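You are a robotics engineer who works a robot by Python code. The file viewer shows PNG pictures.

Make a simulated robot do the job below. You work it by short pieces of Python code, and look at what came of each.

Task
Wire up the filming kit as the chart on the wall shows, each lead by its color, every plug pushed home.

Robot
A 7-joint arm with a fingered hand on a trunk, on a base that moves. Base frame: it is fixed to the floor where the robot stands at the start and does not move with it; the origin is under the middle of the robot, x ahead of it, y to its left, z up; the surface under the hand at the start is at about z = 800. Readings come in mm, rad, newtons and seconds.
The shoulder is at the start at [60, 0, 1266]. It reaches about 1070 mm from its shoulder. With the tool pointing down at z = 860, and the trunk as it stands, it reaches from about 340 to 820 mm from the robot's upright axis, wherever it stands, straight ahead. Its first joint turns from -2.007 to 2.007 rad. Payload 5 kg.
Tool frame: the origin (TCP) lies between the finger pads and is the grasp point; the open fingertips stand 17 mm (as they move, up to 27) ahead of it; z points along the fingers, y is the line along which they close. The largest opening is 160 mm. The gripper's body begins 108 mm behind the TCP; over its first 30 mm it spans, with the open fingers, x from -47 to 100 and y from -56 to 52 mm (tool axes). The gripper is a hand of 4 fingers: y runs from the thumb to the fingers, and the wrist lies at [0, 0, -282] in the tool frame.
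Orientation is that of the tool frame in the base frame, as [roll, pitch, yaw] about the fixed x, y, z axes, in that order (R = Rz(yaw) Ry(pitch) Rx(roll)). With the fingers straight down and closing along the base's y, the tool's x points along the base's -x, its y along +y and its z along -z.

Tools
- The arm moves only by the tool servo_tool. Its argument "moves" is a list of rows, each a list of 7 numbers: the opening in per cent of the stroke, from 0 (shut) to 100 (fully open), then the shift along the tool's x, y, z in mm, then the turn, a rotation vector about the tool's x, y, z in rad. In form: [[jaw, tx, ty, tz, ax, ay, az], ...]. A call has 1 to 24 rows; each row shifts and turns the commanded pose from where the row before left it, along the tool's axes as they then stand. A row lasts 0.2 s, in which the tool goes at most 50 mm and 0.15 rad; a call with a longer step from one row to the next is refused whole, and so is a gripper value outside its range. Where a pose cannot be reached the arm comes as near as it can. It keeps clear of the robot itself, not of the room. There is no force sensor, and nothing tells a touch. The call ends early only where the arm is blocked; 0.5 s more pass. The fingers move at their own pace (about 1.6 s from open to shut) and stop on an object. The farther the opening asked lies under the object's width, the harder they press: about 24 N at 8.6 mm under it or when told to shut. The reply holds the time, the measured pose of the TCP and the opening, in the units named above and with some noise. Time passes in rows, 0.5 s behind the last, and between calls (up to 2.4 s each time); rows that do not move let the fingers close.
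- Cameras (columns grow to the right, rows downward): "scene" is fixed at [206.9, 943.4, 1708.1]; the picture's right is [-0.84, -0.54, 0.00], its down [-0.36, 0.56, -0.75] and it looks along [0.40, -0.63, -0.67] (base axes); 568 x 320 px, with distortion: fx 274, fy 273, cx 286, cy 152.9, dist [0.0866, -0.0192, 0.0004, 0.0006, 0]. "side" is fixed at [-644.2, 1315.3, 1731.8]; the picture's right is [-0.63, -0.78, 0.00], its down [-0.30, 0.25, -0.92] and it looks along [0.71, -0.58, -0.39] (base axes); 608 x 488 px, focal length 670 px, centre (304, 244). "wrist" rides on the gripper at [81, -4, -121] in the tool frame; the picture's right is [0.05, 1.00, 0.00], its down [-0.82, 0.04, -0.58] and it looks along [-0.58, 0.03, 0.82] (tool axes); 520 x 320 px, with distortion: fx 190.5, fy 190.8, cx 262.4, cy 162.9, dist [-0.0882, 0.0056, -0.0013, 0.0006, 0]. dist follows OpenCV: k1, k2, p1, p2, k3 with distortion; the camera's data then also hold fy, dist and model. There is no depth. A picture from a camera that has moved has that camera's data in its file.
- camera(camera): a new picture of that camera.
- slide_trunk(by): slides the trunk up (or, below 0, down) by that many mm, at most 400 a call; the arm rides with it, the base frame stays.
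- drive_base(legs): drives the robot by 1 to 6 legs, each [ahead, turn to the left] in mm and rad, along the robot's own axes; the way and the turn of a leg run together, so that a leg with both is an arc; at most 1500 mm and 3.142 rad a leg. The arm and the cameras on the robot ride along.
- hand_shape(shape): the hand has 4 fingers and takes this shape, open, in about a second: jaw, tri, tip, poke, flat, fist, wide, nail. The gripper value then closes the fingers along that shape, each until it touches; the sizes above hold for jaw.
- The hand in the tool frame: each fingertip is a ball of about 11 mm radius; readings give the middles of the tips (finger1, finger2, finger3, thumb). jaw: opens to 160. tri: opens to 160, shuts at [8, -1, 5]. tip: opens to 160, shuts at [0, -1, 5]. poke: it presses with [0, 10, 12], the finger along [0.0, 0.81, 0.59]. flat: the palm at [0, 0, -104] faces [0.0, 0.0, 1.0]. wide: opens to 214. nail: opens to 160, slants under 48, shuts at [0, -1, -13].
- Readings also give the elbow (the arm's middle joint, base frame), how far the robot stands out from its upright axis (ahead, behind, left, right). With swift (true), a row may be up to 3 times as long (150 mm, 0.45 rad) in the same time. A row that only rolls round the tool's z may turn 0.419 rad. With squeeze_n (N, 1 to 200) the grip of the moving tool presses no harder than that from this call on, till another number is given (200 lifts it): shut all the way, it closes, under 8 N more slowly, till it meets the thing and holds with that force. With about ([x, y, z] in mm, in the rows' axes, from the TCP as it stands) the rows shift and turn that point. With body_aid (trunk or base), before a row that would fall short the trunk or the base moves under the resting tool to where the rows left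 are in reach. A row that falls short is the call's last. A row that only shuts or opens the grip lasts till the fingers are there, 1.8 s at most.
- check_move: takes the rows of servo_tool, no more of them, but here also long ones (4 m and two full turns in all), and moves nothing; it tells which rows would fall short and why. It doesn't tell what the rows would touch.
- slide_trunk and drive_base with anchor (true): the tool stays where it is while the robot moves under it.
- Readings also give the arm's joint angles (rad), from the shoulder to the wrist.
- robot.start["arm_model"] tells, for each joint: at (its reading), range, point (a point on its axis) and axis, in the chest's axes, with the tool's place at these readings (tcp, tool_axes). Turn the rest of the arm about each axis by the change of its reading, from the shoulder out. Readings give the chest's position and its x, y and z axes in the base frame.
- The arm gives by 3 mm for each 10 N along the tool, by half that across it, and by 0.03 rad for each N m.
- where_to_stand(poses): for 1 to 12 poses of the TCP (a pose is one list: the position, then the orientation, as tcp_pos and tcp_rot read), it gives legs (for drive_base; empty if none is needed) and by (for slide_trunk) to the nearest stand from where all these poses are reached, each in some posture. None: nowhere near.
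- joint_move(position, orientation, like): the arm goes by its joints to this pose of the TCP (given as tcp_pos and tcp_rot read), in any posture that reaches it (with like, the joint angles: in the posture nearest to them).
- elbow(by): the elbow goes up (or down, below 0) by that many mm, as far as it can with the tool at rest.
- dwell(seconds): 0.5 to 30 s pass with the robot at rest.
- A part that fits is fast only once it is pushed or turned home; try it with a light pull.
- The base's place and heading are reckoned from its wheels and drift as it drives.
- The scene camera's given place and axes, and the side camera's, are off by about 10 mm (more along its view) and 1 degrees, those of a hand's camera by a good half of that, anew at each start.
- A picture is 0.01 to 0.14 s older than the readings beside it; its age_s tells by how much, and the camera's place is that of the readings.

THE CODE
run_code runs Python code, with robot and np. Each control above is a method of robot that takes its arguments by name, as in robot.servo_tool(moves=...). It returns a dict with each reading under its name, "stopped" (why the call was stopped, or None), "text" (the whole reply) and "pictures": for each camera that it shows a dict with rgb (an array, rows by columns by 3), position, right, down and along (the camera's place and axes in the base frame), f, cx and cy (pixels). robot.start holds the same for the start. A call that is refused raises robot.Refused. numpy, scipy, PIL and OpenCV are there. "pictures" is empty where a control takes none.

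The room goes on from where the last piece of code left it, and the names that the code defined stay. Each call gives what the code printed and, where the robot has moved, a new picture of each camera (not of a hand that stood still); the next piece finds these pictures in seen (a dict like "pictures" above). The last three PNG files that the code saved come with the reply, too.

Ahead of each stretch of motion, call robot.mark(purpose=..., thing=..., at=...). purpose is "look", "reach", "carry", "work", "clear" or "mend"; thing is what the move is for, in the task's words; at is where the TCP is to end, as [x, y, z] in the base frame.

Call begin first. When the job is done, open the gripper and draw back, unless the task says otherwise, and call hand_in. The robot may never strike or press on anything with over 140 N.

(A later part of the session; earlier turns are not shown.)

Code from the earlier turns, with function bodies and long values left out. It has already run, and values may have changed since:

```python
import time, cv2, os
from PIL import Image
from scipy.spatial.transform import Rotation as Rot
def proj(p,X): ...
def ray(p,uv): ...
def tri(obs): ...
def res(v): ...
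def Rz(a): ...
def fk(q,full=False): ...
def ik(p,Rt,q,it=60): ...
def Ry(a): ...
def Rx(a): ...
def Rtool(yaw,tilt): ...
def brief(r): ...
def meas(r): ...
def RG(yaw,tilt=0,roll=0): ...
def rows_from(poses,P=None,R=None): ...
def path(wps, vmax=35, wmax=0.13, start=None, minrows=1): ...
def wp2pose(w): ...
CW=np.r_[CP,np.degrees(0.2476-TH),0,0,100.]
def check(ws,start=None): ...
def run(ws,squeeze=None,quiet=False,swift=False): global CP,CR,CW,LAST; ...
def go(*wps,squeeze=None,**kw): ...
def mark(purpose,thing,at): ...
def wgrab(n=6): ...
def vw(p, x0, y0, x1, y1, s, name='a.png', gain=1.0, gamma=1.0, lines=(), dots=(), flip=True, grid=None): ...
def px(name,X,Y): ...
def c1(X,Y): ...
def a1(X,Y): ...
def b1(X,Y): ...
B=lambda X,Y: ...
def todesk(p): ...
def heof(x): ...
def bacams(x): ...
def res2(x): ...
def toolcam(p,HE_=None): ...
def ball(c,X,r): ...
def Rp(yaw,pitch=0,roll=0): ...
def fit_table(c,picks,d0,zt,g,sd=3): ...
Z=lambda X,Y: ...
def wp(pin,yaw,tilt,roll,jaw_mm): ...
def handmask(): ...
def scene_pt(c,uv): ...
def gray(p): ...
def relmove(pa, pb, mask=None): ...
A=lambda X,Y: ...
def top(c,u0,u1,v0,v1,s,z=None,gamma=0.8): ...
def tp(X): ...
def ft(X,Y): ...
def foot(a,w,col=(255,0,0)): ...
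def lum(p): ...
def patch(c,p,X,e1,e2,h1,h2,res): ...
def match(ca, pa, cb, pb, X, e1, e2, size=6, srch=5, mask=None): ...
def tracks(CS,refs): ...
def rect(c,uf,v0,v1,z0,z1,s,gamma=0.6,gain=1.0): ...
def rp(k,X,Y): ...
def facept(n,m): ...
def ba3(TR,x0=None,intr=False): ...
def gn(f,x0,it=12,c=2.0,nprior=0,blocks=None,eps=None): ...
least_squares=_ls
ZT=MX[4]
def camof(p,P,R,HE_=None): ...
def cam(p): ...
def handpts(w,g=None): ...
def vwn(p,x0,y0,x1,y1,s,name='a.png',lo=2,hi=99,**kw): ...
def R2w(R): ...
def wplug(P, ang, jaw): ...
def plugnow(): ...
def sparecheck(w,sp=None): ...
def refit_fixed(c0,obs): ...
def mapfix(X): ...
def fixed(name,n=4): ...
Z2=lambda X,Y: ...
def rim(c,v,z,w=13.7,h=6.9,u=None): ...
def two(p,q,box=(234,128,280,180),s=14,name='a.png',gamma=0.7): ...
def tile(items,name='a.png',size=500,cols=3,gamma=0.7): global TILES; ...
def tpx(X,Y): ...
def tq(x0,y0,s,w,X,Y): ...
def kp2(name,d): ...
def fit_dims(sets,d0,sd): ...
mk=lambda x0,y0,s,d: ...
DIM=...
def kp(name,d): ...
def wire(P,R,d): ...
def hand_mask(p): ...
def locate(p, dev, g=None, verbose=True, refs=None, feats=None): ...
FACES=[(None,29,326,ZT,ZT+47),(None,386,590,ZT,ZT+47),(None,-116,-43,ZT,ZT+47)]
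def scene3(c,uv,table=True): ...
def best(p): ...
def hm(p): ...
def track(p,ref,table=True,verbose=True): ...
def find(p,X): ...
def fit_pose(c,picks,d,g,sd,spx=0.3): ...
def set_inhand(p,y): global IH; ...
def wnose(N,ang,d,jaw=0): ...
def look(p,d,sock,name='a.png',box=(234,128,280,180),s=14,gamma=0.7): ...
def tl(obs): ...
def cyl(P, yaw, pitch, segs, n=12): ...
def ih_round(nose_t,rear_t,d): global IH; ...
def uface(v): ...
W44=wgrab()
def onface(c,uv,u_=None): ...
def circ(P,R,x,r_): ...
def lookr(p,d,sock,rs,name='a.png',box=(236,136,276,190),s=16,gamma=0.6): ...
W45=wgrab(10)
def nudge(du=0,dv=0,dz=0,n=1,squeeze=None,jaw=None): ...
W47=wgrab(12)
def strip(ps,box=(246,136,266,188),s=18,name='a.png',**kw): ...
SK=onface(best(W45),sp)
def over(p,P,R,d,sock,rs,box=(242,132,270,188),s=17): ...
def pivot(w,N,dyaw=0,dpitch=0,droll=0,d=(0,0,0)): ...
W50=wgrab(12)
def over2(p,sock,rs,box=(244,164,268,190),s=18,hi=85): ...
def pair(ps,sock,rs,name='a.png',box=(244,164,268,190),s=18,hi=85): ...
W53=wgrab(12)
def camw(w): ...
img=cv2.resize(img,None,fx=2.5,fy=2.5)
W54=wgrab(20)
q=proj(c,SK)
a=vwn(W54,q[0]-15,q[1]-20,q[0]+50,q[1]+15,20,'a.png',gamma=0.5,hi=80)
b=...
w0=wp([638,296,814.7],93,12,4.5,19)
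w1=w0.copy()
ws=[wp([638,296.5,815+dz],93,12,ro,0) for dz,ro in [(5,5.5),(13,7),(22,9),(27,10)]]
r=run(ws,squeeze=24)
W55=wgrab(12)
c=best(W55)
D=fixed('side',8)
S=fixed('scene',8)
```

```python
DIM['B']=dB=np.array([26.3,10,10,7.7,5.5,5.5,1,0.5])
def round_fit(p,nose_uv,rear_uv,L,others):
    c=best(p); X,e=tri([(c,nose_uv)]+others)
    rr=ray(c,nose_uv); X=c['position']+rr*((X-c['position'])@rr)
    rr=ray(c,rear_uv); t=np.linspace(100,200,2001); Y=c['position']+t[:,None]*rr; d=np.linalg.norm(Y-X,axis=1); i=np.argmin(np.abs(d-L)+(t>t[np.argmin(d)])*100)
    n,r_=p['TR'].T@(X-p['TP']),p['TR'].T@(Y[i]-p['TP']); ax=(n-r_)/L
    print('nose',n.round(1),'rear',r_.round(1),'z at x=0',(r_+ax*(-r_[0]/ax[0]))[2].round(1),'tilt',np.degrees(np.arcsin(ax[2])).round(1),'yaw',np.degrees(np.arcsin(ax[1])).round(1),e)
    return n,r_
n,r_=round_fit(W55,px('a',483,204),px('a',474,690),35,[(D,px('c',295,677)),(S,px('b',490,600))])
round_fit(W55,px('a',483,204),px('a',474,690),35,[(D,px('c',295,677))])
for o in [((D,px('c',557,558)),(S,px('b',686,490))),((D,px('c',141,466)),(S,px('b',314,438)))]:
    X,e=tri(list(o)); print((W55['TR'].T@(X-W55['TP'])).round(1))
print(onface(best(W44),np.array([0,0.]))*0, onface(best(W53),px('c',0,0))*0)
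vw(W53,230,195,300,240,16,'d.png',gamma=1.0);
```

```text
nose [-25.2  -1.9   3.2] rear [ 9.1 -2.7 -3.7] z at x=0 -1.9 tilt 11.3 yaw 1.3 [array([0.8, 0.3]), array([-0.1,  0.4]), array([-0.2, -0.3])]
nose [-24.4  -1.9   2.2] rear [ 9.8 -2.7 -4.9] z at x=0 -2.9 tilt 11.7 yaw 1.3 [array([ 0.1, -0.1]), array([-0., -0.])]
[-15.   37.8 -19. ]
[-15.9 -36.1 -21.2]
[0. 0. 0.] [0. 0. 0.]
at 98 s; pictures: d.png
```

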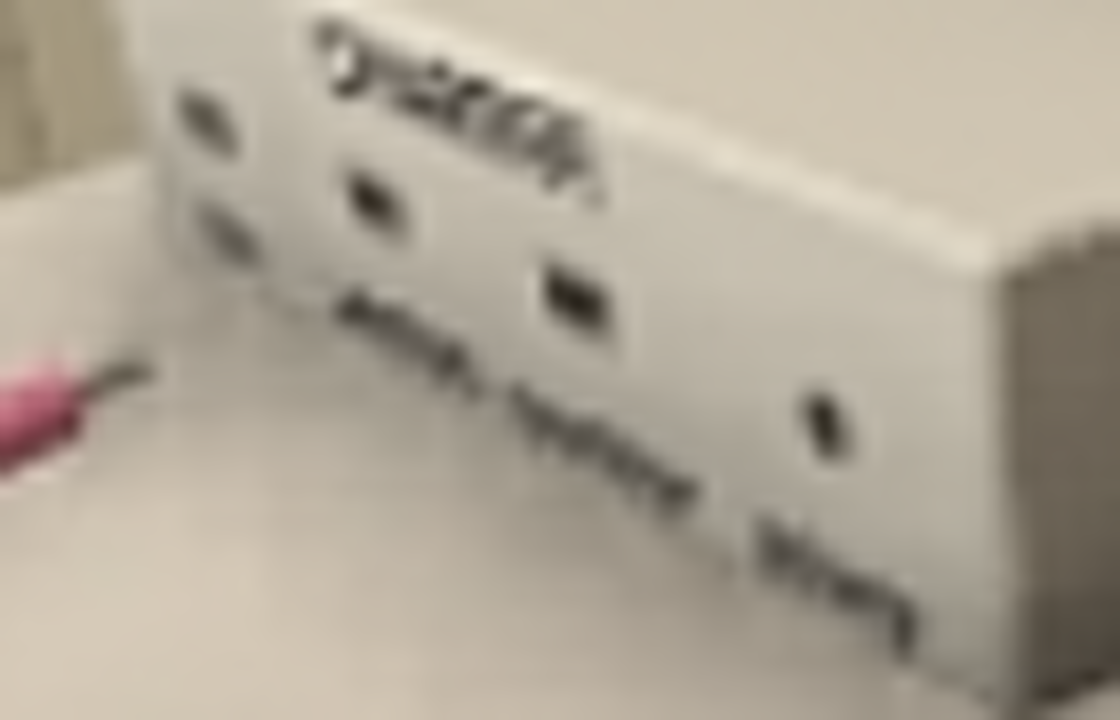

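```python
def blob(p,uv,r_=5,dark=True):
    x,y=np.round(uv).astype(int); a=p['img'][y-r_:y+r_+1,x-r_:x+r_+1].mean(2); bg=np.median(a); w=(bg-a) if dark else (a-bg); w=np.clip(w-0.3*w.max(),0,None)
    yy,xx=np.mgrid[-r_:r_+1,-r_:r_+1]; return np.array([x+(w*xx).sum()/w.sum(),y+(w*yy).sum()/w.sum()])
for nm,q,v_ in [('mixer',(825,425),418),('light',(207,118),562)]:
    obs=[(best(W53),blob(W53,px('d',*q),3))]
    for p in (W44,W45,W47,W50):
        obs.append((best(p),blob(p,proj(best(p),[uface(v_),v_,825.7]),5)))
    X,e=tri(obs); print(nm,X.round(1),e,uface(v_))
for q in [(825,425),(577,298),(372,200),(207,118)]: print(onface(best(W53),px('d',*q)).round(1))
```

```text
mixer [777.3 423.2 823.1] [array([ 0.3, -0.2]), array([0.4, 0.2]), array([-0.1, -0.2]), array([-0.2,  0. ]), array([-0.2,  0.5])] 772.8171977654414
light [776.8 570.7 823.2] [array([ 0.5, -0. ]), array([0.2, 0.2]), array([-0.3, -0.1]), array([-0.2, -0. ]), array([-0.3,  0.5])] 772.2562176630169
[772.8 415.3 827.7]
[772.6 462.1 828.2]
[772.5 509.9 828. ]
[772.3 556.2 828.3]
at 98 s; pictures: none, as the robot has not moved
```

```python
ih_round([-25,-1.9,3.0],[9.3,-2.7,-4.0],dB)
SK2=np.array([775,419.5,825.2])
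wl=[wplug([655,395,850],[72,0,14],0),wplug([718,448,846],[32,0,21],0),wnose(SK2-[12,0,0],[0,0,24],dB)]
ws=path(wl,vmax=32); print(len(ws),check(ws)[:300]); print(np.round(wl,1))
r=run(ws); print(r['fingertips'],sparecheck(CW))
W56=wgrab(12); c=best(W56)
lookr(W56,dB,SK2,3.9,box=(236,136,276,196),gamma=0.9)
```

```text
14 every row is in reach
fingertips at the last pose, as now bent (base frame): [[574.0, 668.0, 860.0], [619.0, 585.0, 839.0], [632.0, 676.0, 870.0], [624.0, 561.0, 830.0]]
[[647.2 380.4 848.6  70.7  11.2  14.    0. ]
 [702.5 441.9 845.   30.6  11.   21.    0. ]
 [738.  422.6 824.3  -1.4  11.   24.    0. ]]
t 101.4 cmd [738.  422.6 824.3  -1.4  11.   24.    0. ] err [-0.2  2.2 -0.4] [-0.2  -0.24 -0.08] w 0.0 q [ 0.28  1.18  0.58  1.7  -0.79  0.21 -0.91] tips [-0.8, 10.8, -9.9] [-1.0, -15.2, -13.2]
[[30.2, 94.9, 5.0], [-0.8, 10.8, -9.9], [-29.6, 95.6, 5.3], [-1.0, -15.2, -13.2]] [array([770.2, 509. , 863.6]), array([711.5, 514.3, 853.2])]
model nose [762.9 420.6 825.1] ang [-0.1  0.2 23.9]
at 101 s; pictures: scene, wrist, side, a.png
```

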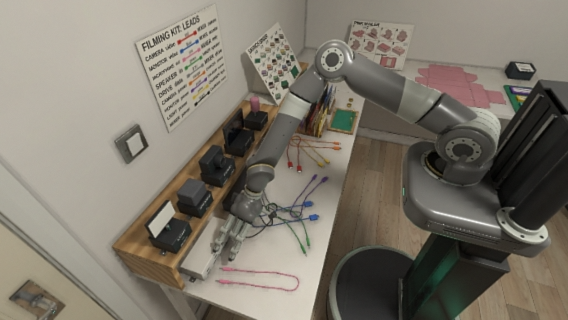

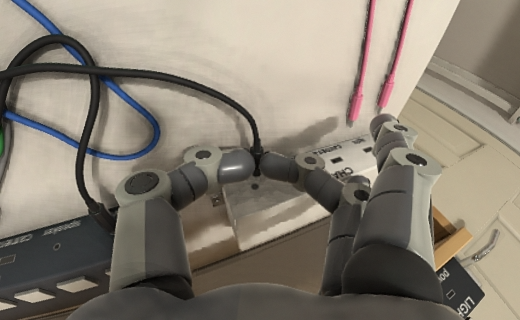

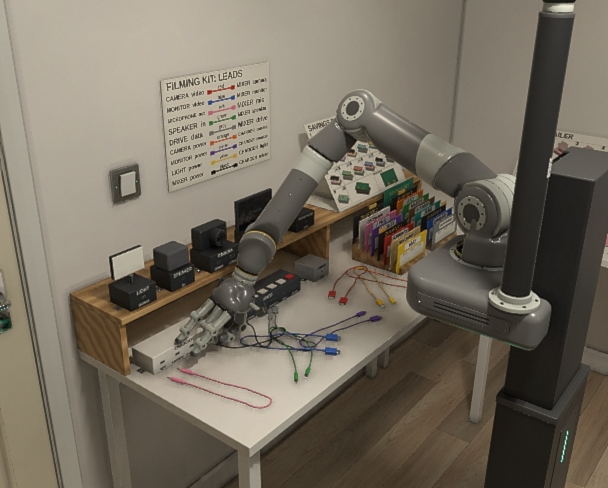

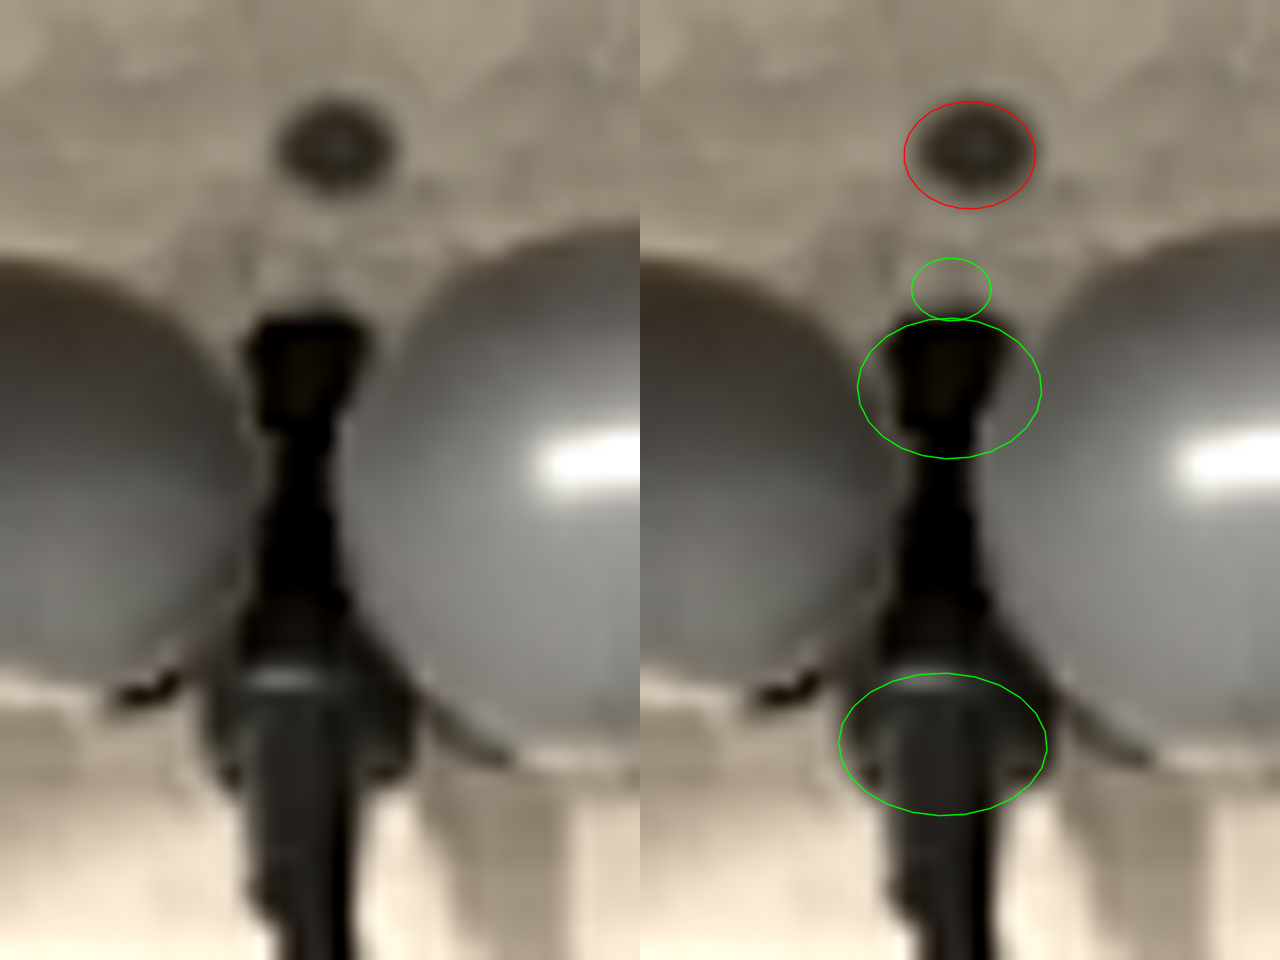

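```python
FACES[1]=(776.0,390,594,ZT,ZT+47)
SK2=onface(c,blob(W56,px('a',337,147),6),776.0); print(SK2)
ih_round([-25,-1.85,3.0],[9.3,-2.95,-3.6],dB)
def nose_of(p,d): return p['TP']+p['TR']@(IH[0]+IH[1]@[d[3]+d[6],0,0])
print(nose_of(W56,dB))
mark('work','black plug into CHARGER mixer',wnose(SK2+[8.7,0,0],[0,0,24],dB)[:3])
off=W56['TP']-W56['CP']
r=go(wnose(SK2+[-2.0,0,0]-off*[0,1,1],[0,0,24],dB),vmax=5,minrows=3)
W57=wgrab(12); track(W57,W56); lookr(W57,dB,SK2,3.4,box=(236,136,276,196),gamma=0.9)
```

```text
[775.03  418.945 825.453]
[762.903 420.62  825.089]
t 102.8 cmd [748.  421.  825.1  -2.   10.1  24.    0. ] err [-0.   2.2 -0.1] [-0.03  0.16  0.18] w 0.0 q [ 0.3   1.21  0.63  1.64 -0.8   0.29 -0.96] tips [-0.8, 10.8, -9.9] [-1.0, -15.2, -13.2]
track [0.45 1.47 0.27] [-0.02  0.18  0.18] sd [0.11 0.16 0.11] n 15 18 res 0.09
model nose [773.5 419.4 825.9] ang [ 0.2 -0.2 24. ]
at 103 s; pictures: scene, wrist, side, a.png
```

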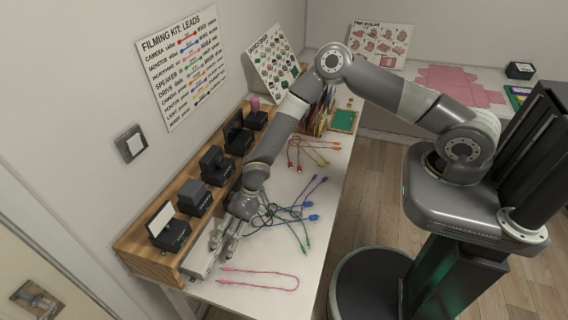

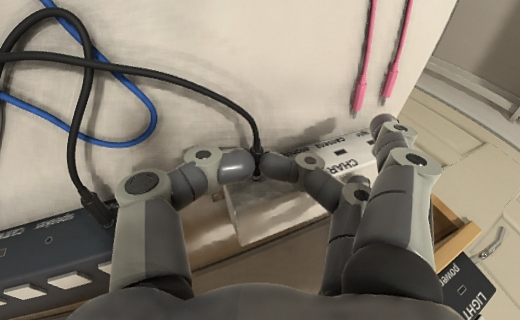

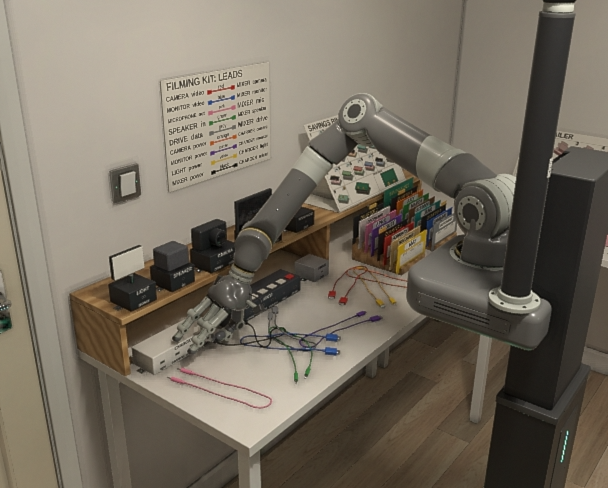

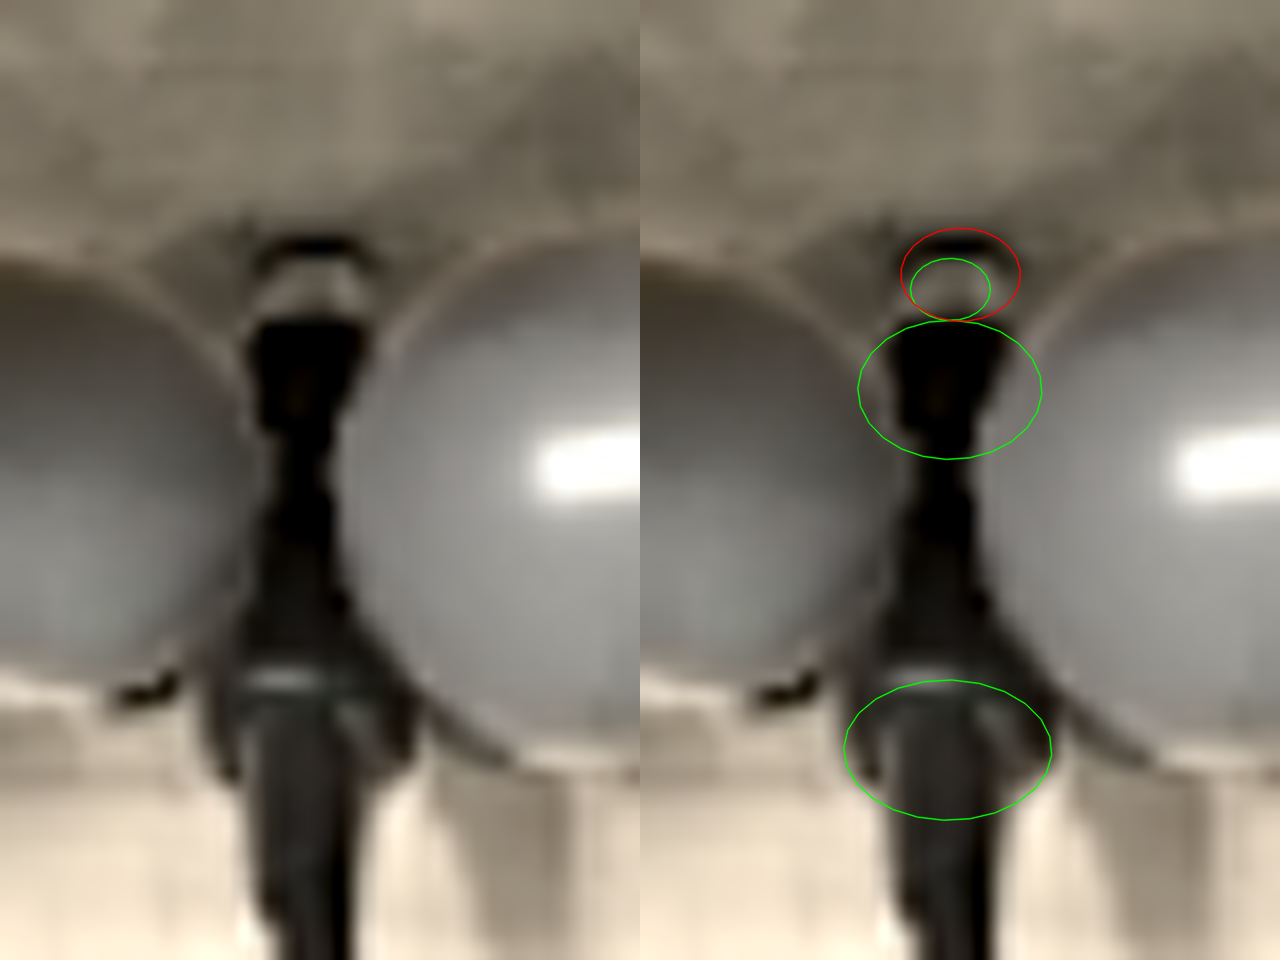

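```python
PS=[]
def step(du,dv=0,dz=0,ref=None,d=None,sock=None,w=None,n=6,**kw):
    r=run([CW+np.r_[du,dv,dz,0,0,0,0]] if w is None else w,quiet=True,**kw)
    p=wgrab(n); track(p,ref,verbose=False); PS.append(p)
    print('lag',(p['TP']-p['CP']).round(2),'rot',np.degrees(Rot.from_matrix(p['TR']@p['CR'].T).as_rotvec()).round(2),'nose-sock',(nose_of(p,d)-sock).round(2),'w',r['gripper_width'],r['fingertips'][1],r['fingertips'][3])
    return p
for i,du in enumerate([2.5,2,2]):
    p=step(du,-0.3 if i==0 else 0,-0.4 if i==0 else 0,W56,dB,SK2)
    if (p['TP']-p['CP'])[0]<-1.2: break
strip([W57]+PS,box=(246,140,266,190),hi=99)
```

```text
lag [-0.47  1.34  0.45] rot [-0.03  0.07  0.27] nose-sock [0.04 0.06 0.23] w 0.0 [-0.8, 10.8, -9.9] [-1.0, -15.2, -13.2]
lag [-1.97  1.37  0.51] rot [-0.04  0.07  0.39] nose-sock [0.55 0.14 0.3 ] w 0.0 [-0.8, 10.8, -9.9] [-1.0, -15.2, -13.2]
at 104 s; pictures: scene, wrist, side, a.png
```

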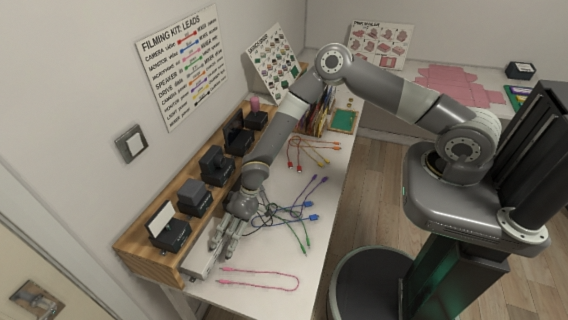

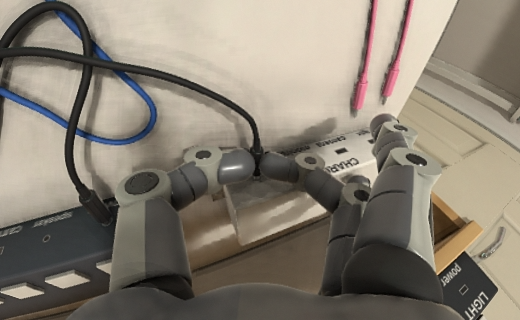

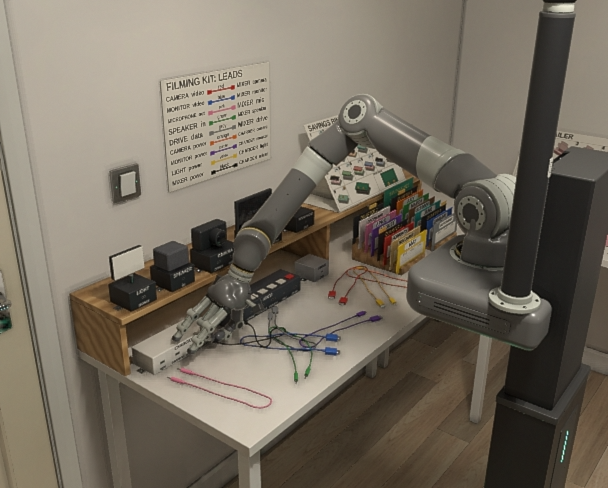

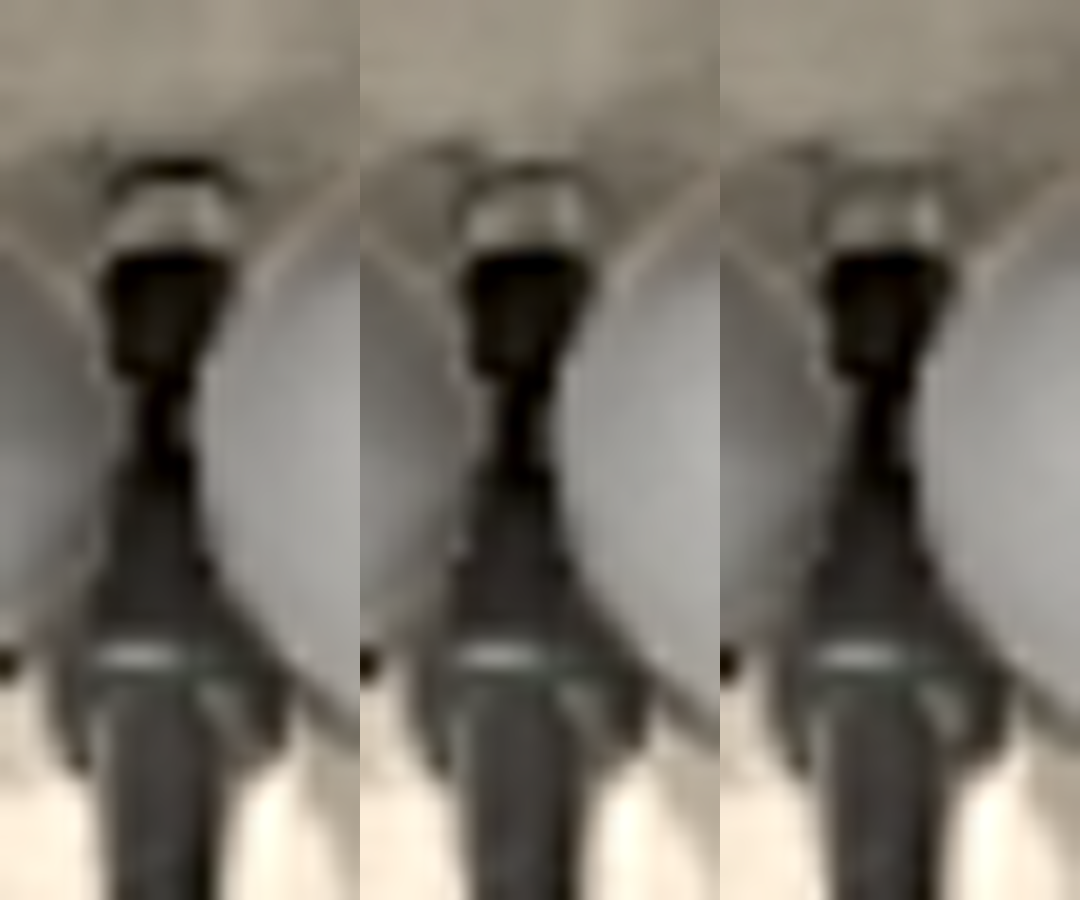

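```python
for i,du in enumerate([1.5,1.5]):
    p=step(du,0,0,W56,dB,SK2)
strip([W57]+PS,box=(246,140,266,190),hi=99)
```

```text
lag [-2.79  1.54  0.37] rot [-0.03  0.07  0.35] nose-sock [1.23 0.3  0.15] w 0.0 [-0.8, 10.8, -9.9] [-1.0, -15.2, -13.2]
lag [-3.08  1.51  0.09] rot [-0.04  0.16  0.32] nose-sock [ 2.43  0.26 -0.17] w 0.0 [-0.8, 10.8, -9.9] [-1.0, -15.2, -13.2]
at 105 s; pictures: scene, wrist, side, a.png
```

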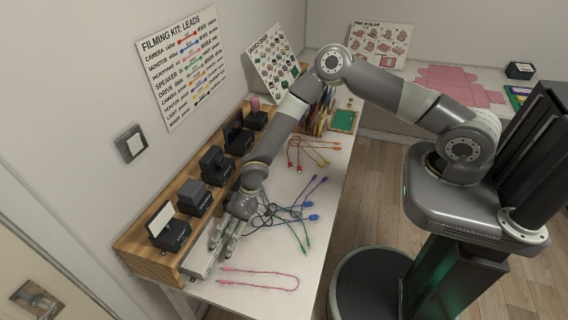

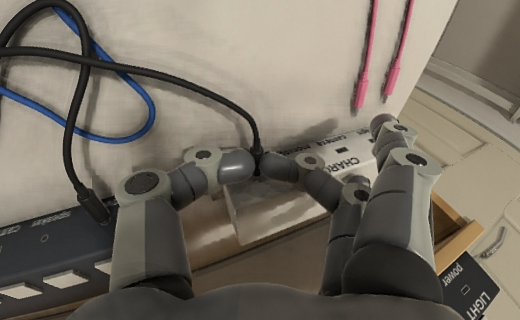

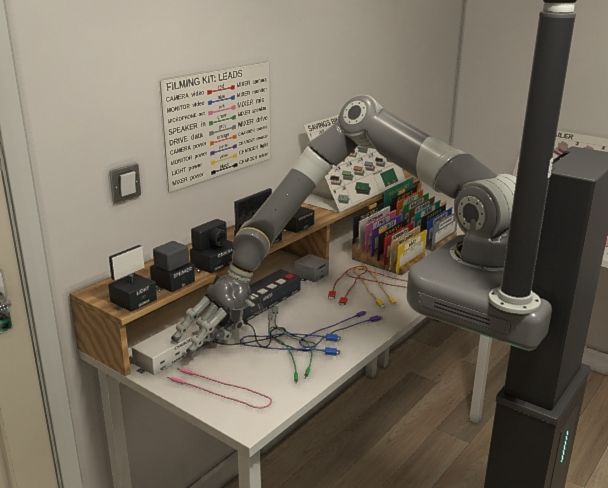

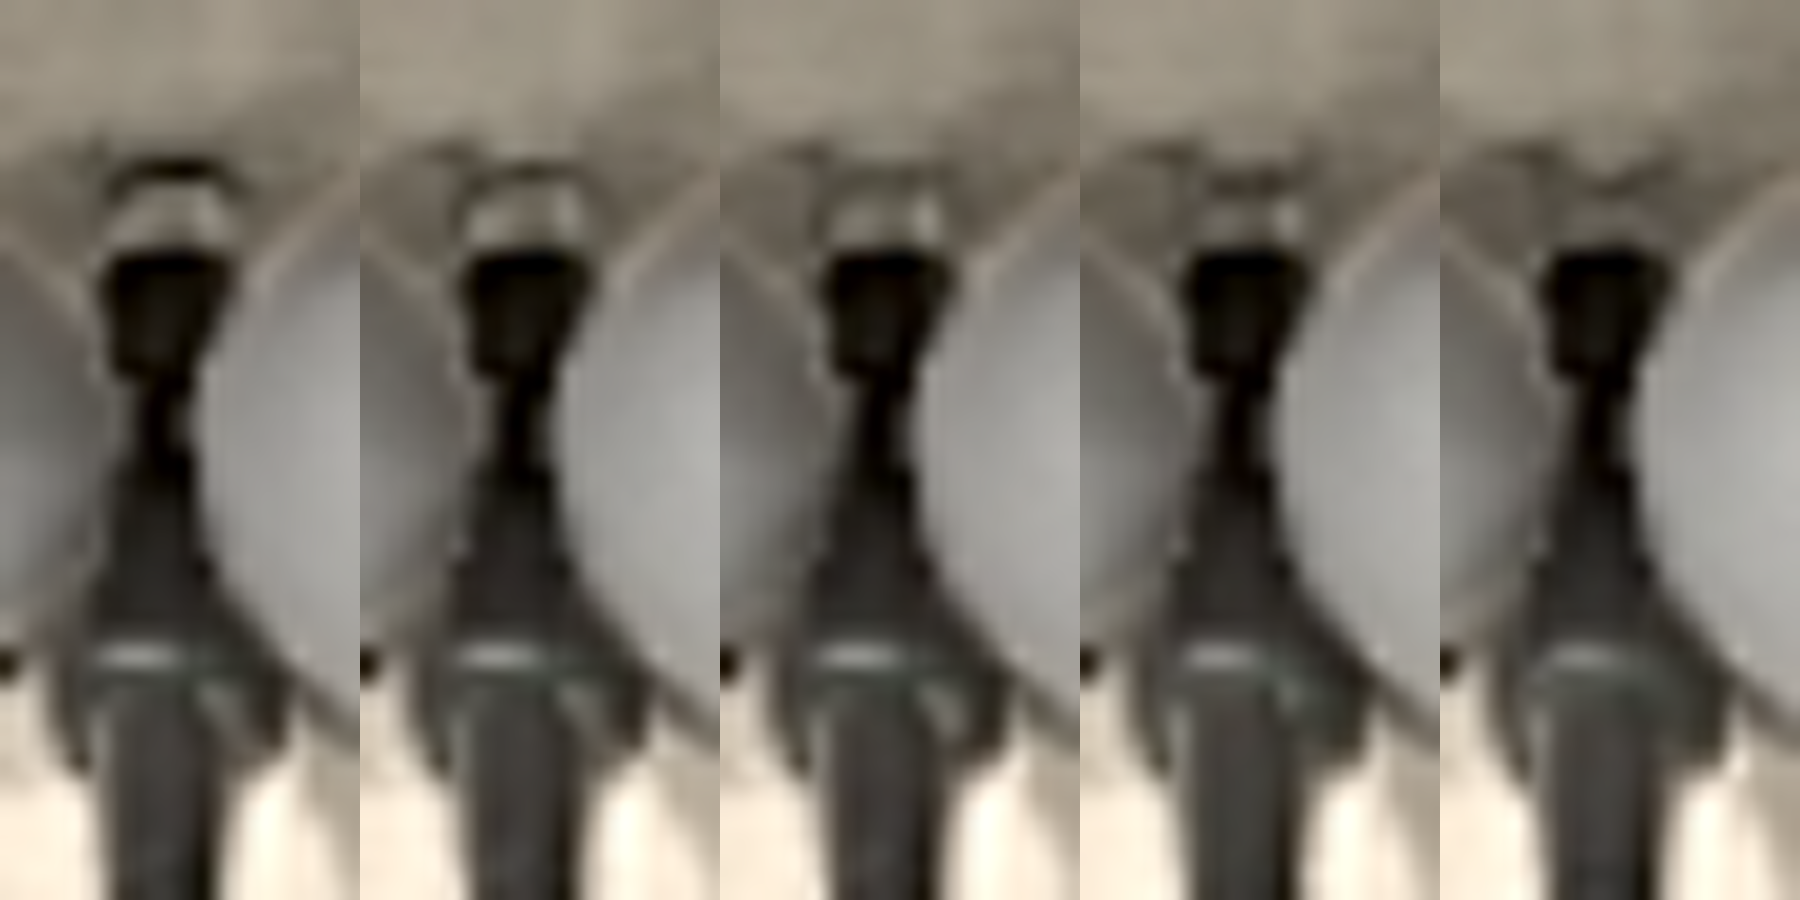

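```python
for i,du in enumerate([3,3,2,2]):
    p=step(du,0,0,W56,dB,SK2)
    if (p['TP']-p['CP'])[0]<-5.5: break
strip(PS[-5:],box=(246,140,266,190),hi=99)
```

```text
lag [-4.75  1.67 -0.27] rot [-0.02  0.33  0.31] nose-sock [ 3.77  0.41 -0.6 ] w 0.0 [-0.8, 10.8, -9.9] [-1.0, -15.2, -13.2]
lag [-2.92  1.9  -0.64] rot [0.   0.27 0.35] nose-sock [ 8.6   0.65 -0.95] w 0.0 [-0.8, 10.8, -9.9] [-1.0, -15.2, -13.2]
lag [-2.29  1.79 -0.78] rot [-0.03  0.25  0.24] nose-sock [11.23  0.5  -1.08] w 0.0 [-0.2, 9.8, -10.3] [-1.0, -15.2, -13.2]
lag [-4.16  1.78 -0.84] rot [-0.02  0.29  0.27] nose-sock [11.36  0.5  -1.16] w 0.0 [-0.2, 9.8, -10.3] [-1.0, -15.2, -13.2]
at 107 s; pictures: scene, wrist, side, a.png
```

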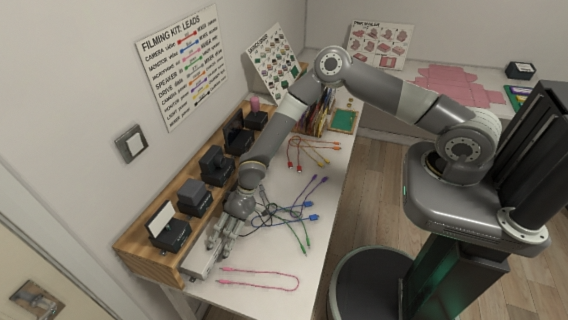

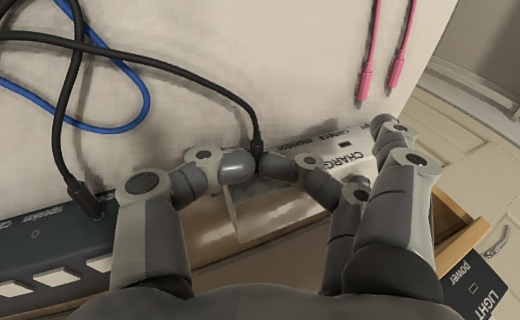

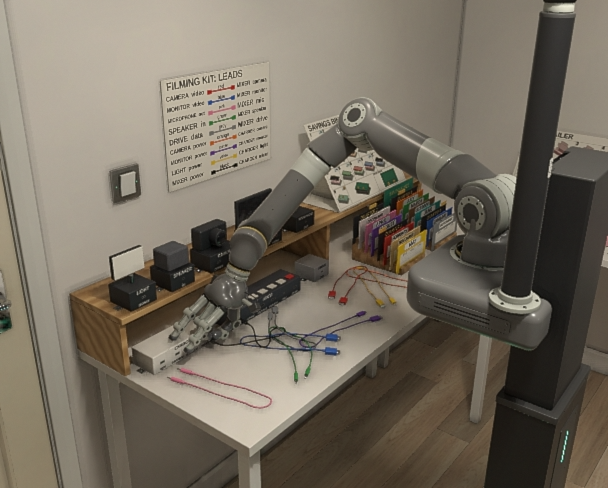

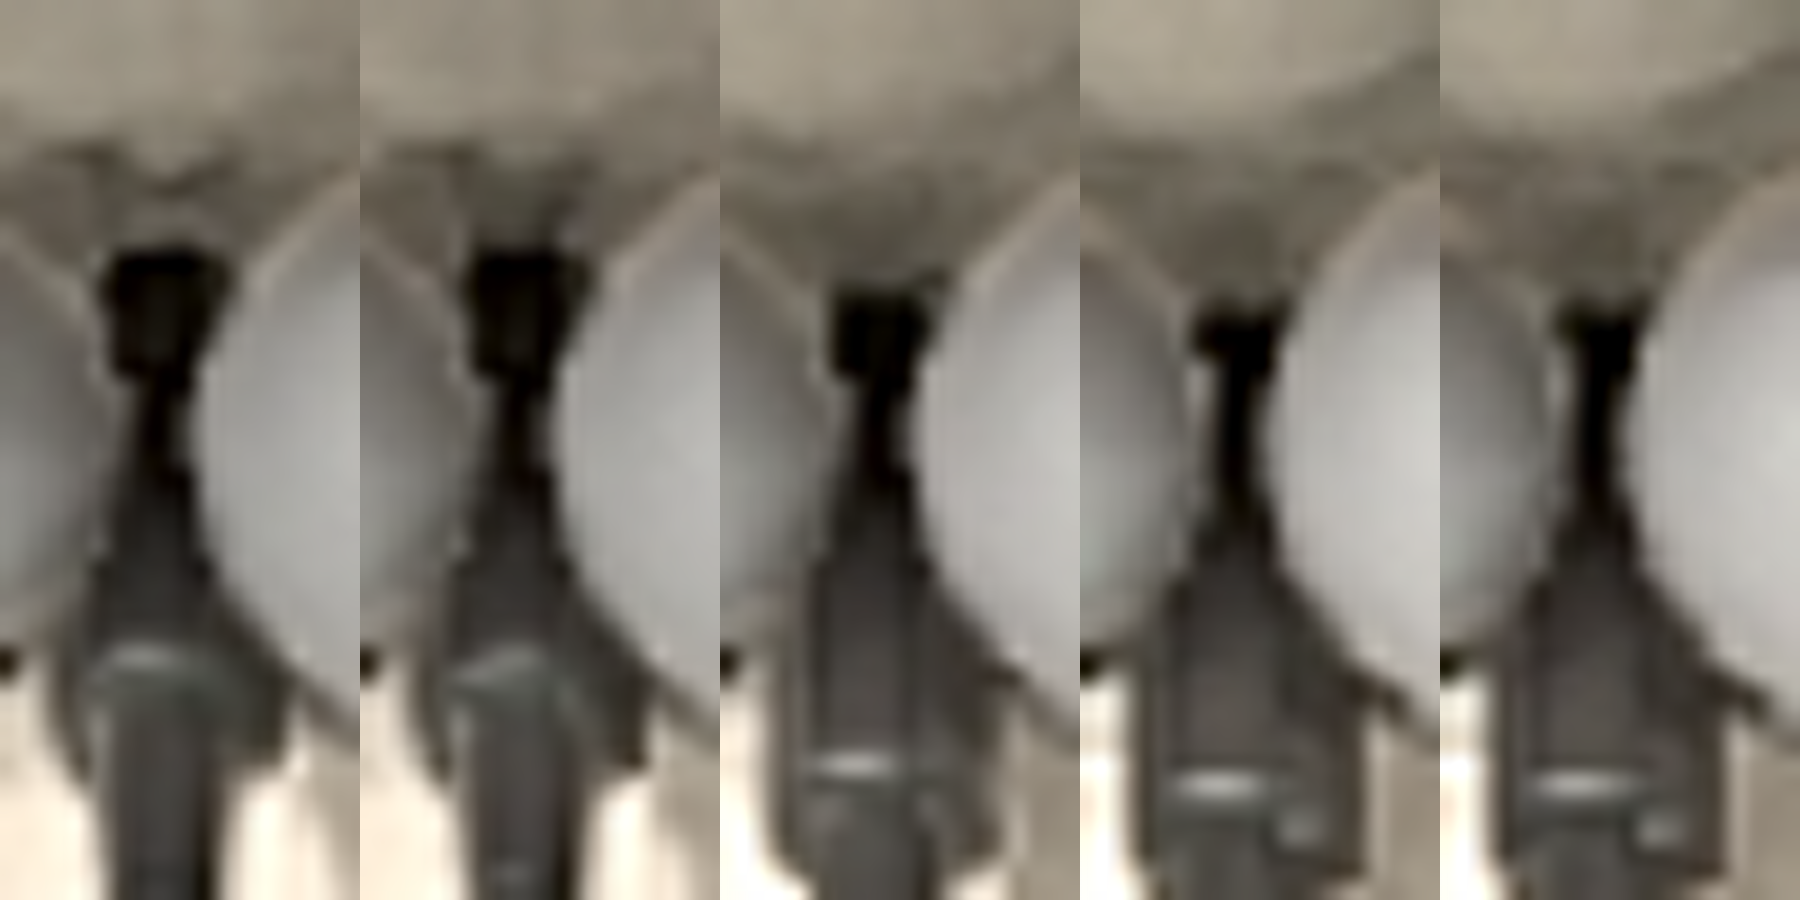

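```python
def sol_round(p,sock,d,sh_top,rear_top):
    # gap and pitch/yaw of a plug whose axis passes through the socket, from the top points of its shoulder and rear rims
    c=best(p)
    def f(y):
        R=Rp(y[2],y[1]); P=np.array(sock)-R[:,0]*y[0]; o=[]
        for x,uv in ((0,sh_top),(-d[0],rear_top)):
            q=proj(c,circ(P,R,x,d[1]/2)); o+=[q[:,1].max()-uv[1],(q[:,0].max()+q[:,0].min())/2-uv[0]]
        return o
    o=least_squares(f,[5,0,0],diff_step=1e-3); return o.x.round(1),o.fun.round(1)
def spx(i,X,Y): return px('a',X-360*i,Y)
for i,(p,s_,r_) in enumerate(zip(PS[-5:],[(166,247),(526,247),(882,287),(1242,310),(1602,310)],[(168,645),(528,645),(888,750),(1248,770),(1608,770)])):
    print(sol_round(p,SK2,dB,spx(i,*s_),spx(i,*r_)))
print(sol_round(W57,SK2,dB,spx(0,166,250),spx(0,168,645)))
W58=wgrab(20); W58['TP'],W58['TR']=PS[-1]['TP'],PS[-1]['TR']
q=proj(best(W58),SK); print(q); vwn(W58,q[0]-45,q[1]-50,q[0]+20,q[1]+15,15,'b.png',gamma=0.5,hi=80)
D=fixed('side',12); vwn(D,185,305,255,365,16,'c.png',flip=False,gamma=0.8,lines=[(proj(D,circ(SK2,np.eye(3),x,5)),(0,255,0)) for x in (0,-26.3)]);
```

```text
(array([ 6.4, -1. ,  0.4]), array([-0. , -0.3,  0. ,  0.1]))
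(array([ 5.6, -1.4,  0.6]), array([-0. , -0.3,  0. ,  0. ]))
(array([ 2.9,  5.5, -2.3]), array([-0. , -0.6,  0. ,  0.1]))
(array([ 2.3,  4.2, -1.4]), array([-0. , -0.4, -0. ,  0. ]))
(array([ 2.3,  4.1, -1.3]), array([-0. , -0.4, -0. ,  0. ]))
(array([10.2, -1.7, -0.2]), array([-0. , -0.6,  0. ,  0.1]))
[ 96.726 215.679]
at 107 s; pictures: b.png, c.png
```

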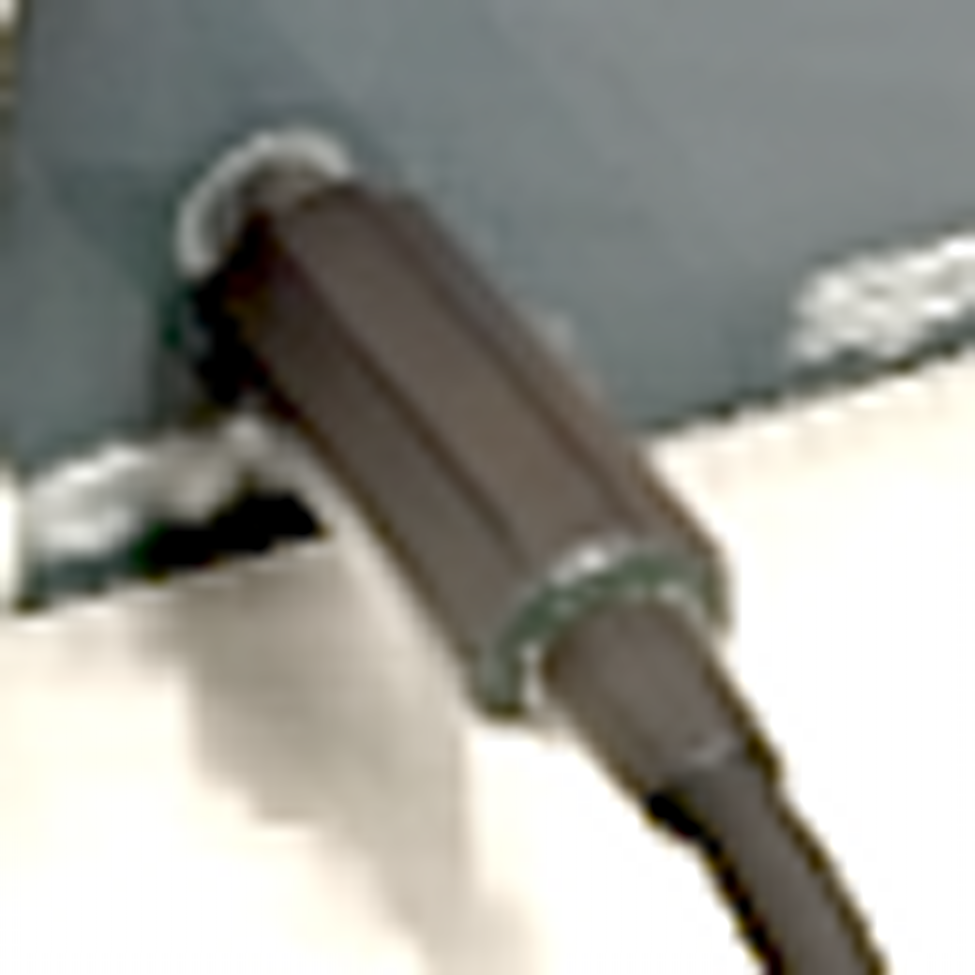

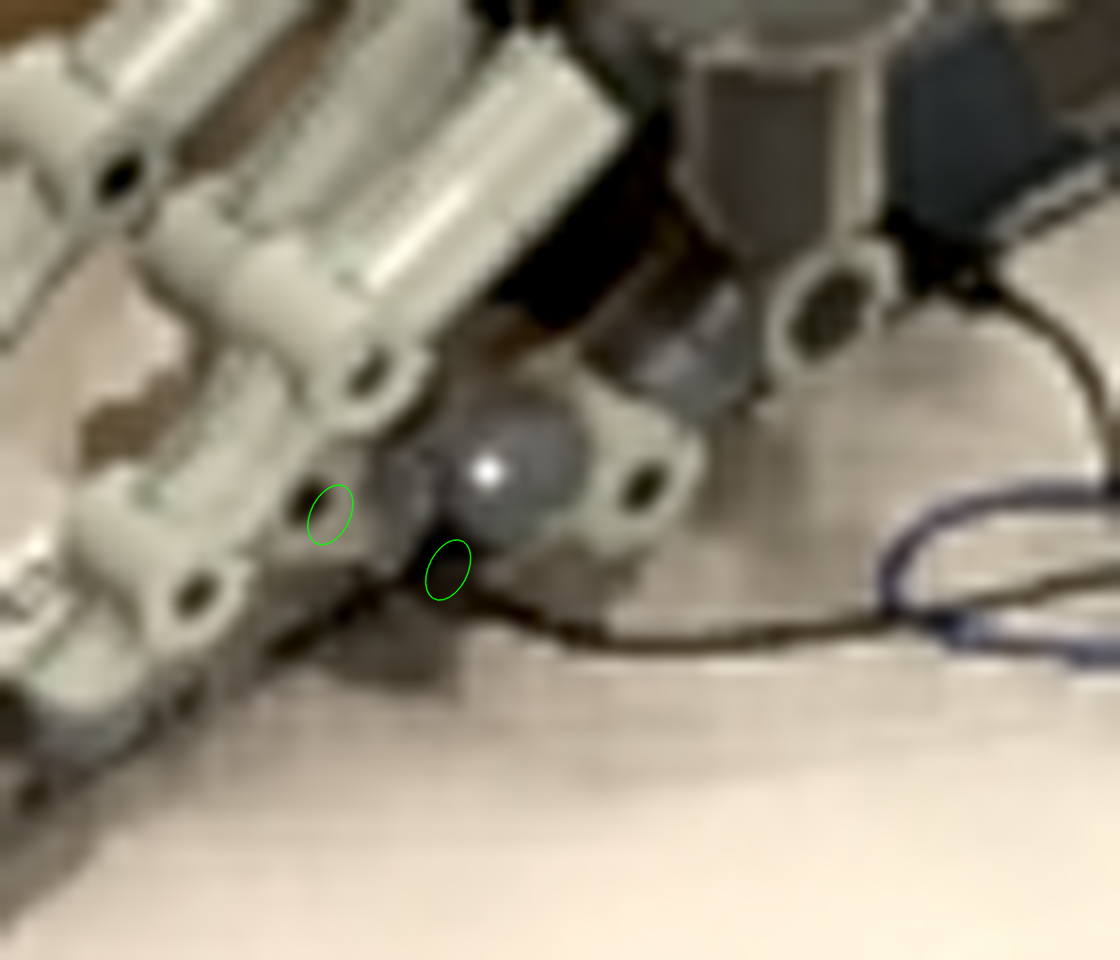

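```python
w0=CW.copy(); lag=PS[-1]['TP']-PS[-1]['CP']; N=SK2-lag+[1,0,0]
p=step(0,ref=W56,d=dB,sock=SK2,w=[pivot(w0,N,0,-2,0,d=(0,0.3,0)),pivot(w0,N,0,-4,0,d=(0,0.5,0))])
w0=CW.copy()
p=step(0,ref=W56,d=dB,sock=SK2,w=[pivot(w0,SK2-[0,1.2,0],0,0,5),pivot(w0,SK2-[0,1.2,0],0,0,10),pivot(w0,SK2-[0,1.2,0],0,0,14)])
print([q['TP'].round(2) for q in PS[-3:]])
strip(PS[-3:],box=(246,135,266,185),hi=99)
```

```text
lag [-3.69  1.04 -0.83] rot [-0.11  0.06  0.11] nose-sock [11.72  0.19 -1.75] w 0.0 [-0.2, 9.8, -10.3] [-1.0, -15.2, -13.2]
lag [-2.92  1.56 -0.26] rot [-0.27  0.13  0.18] nose-sock [12.48  0.94 -1.11] w 0.0 [-0.2, 9.8, -10.3] [-1.0, -15.2, -13.2]
[array([761.33, 422.46, 823.87]), array([761.72, 422.22, 824.92]), array([762.49, 422.57, 826.31])]
at 109 s; pictures: scene, wrist, side, a.png
```

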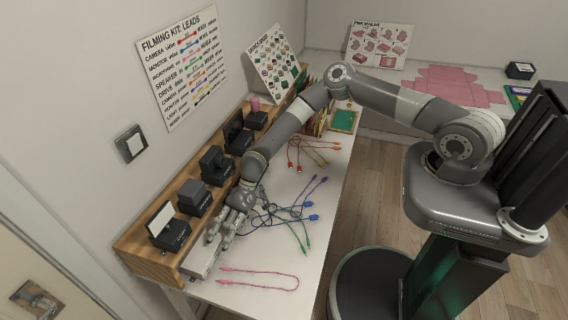

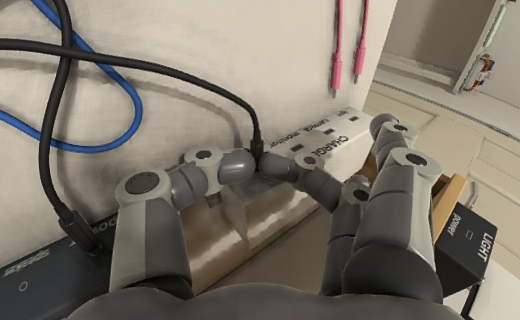

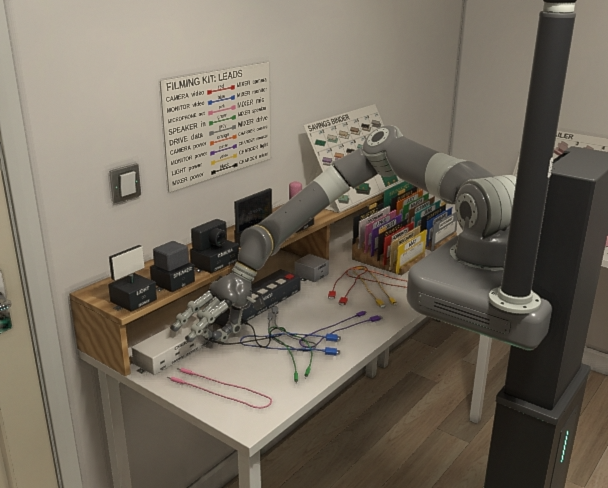

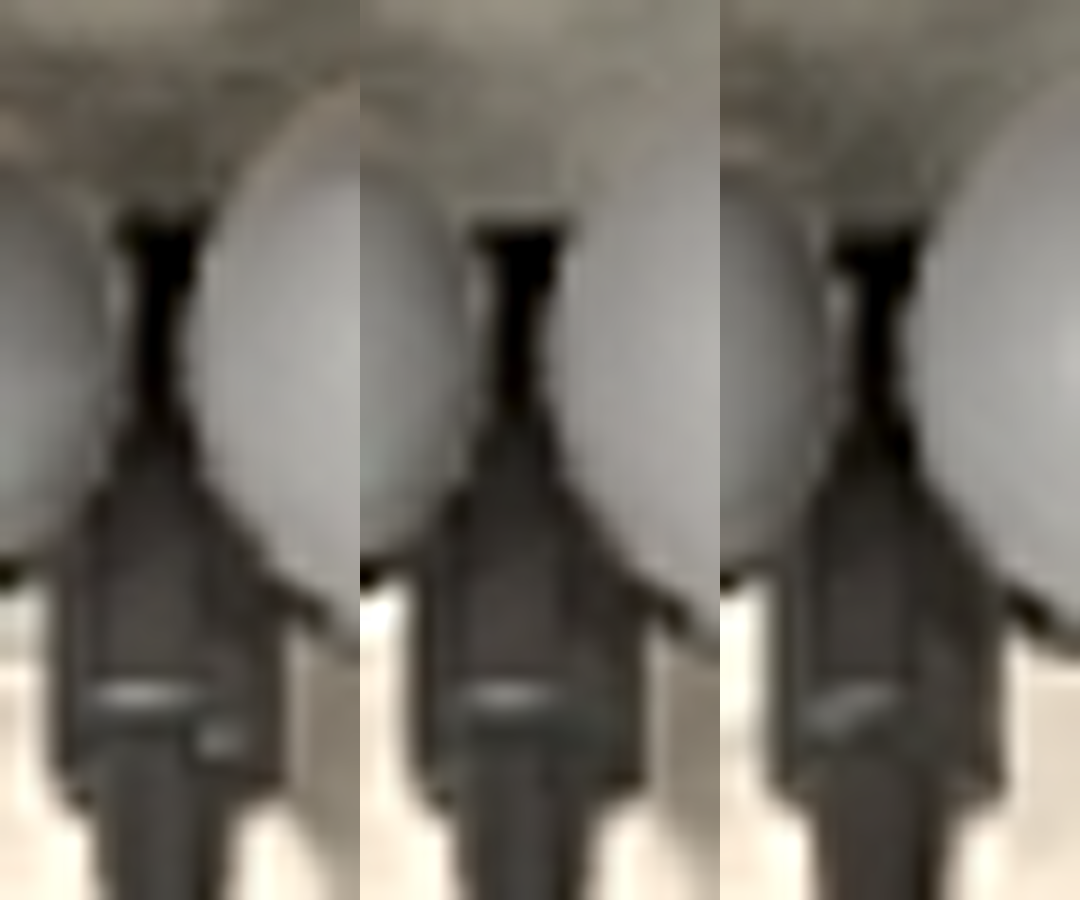

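```python
p=step(2.2,0,0,W56,dB,SK2,n=12); print(p['TP'])
strip(PS[-3:],box=(246,135,266,185),hi=99)
print(sol_round(PS[-2],SK2,dB,spx(1,522,232),spx(1,524,685)))
```

```text
lag [-4.91  1.61 -0.32] rot [-0.15  0.13  0.16] nose-sock [12.7   0.99 -1.18] w 0.0 [-0.2, 9.8, -10.3] [-1.0, -15.2, -13.2]
[762.704 422.623 826.243]
(array([ 1.5, -1.8, -1.7]), array([-0. , -0.8,  0. ,  0. ]))
at 109 s; pictures: scene, wrist, side, a.png
```

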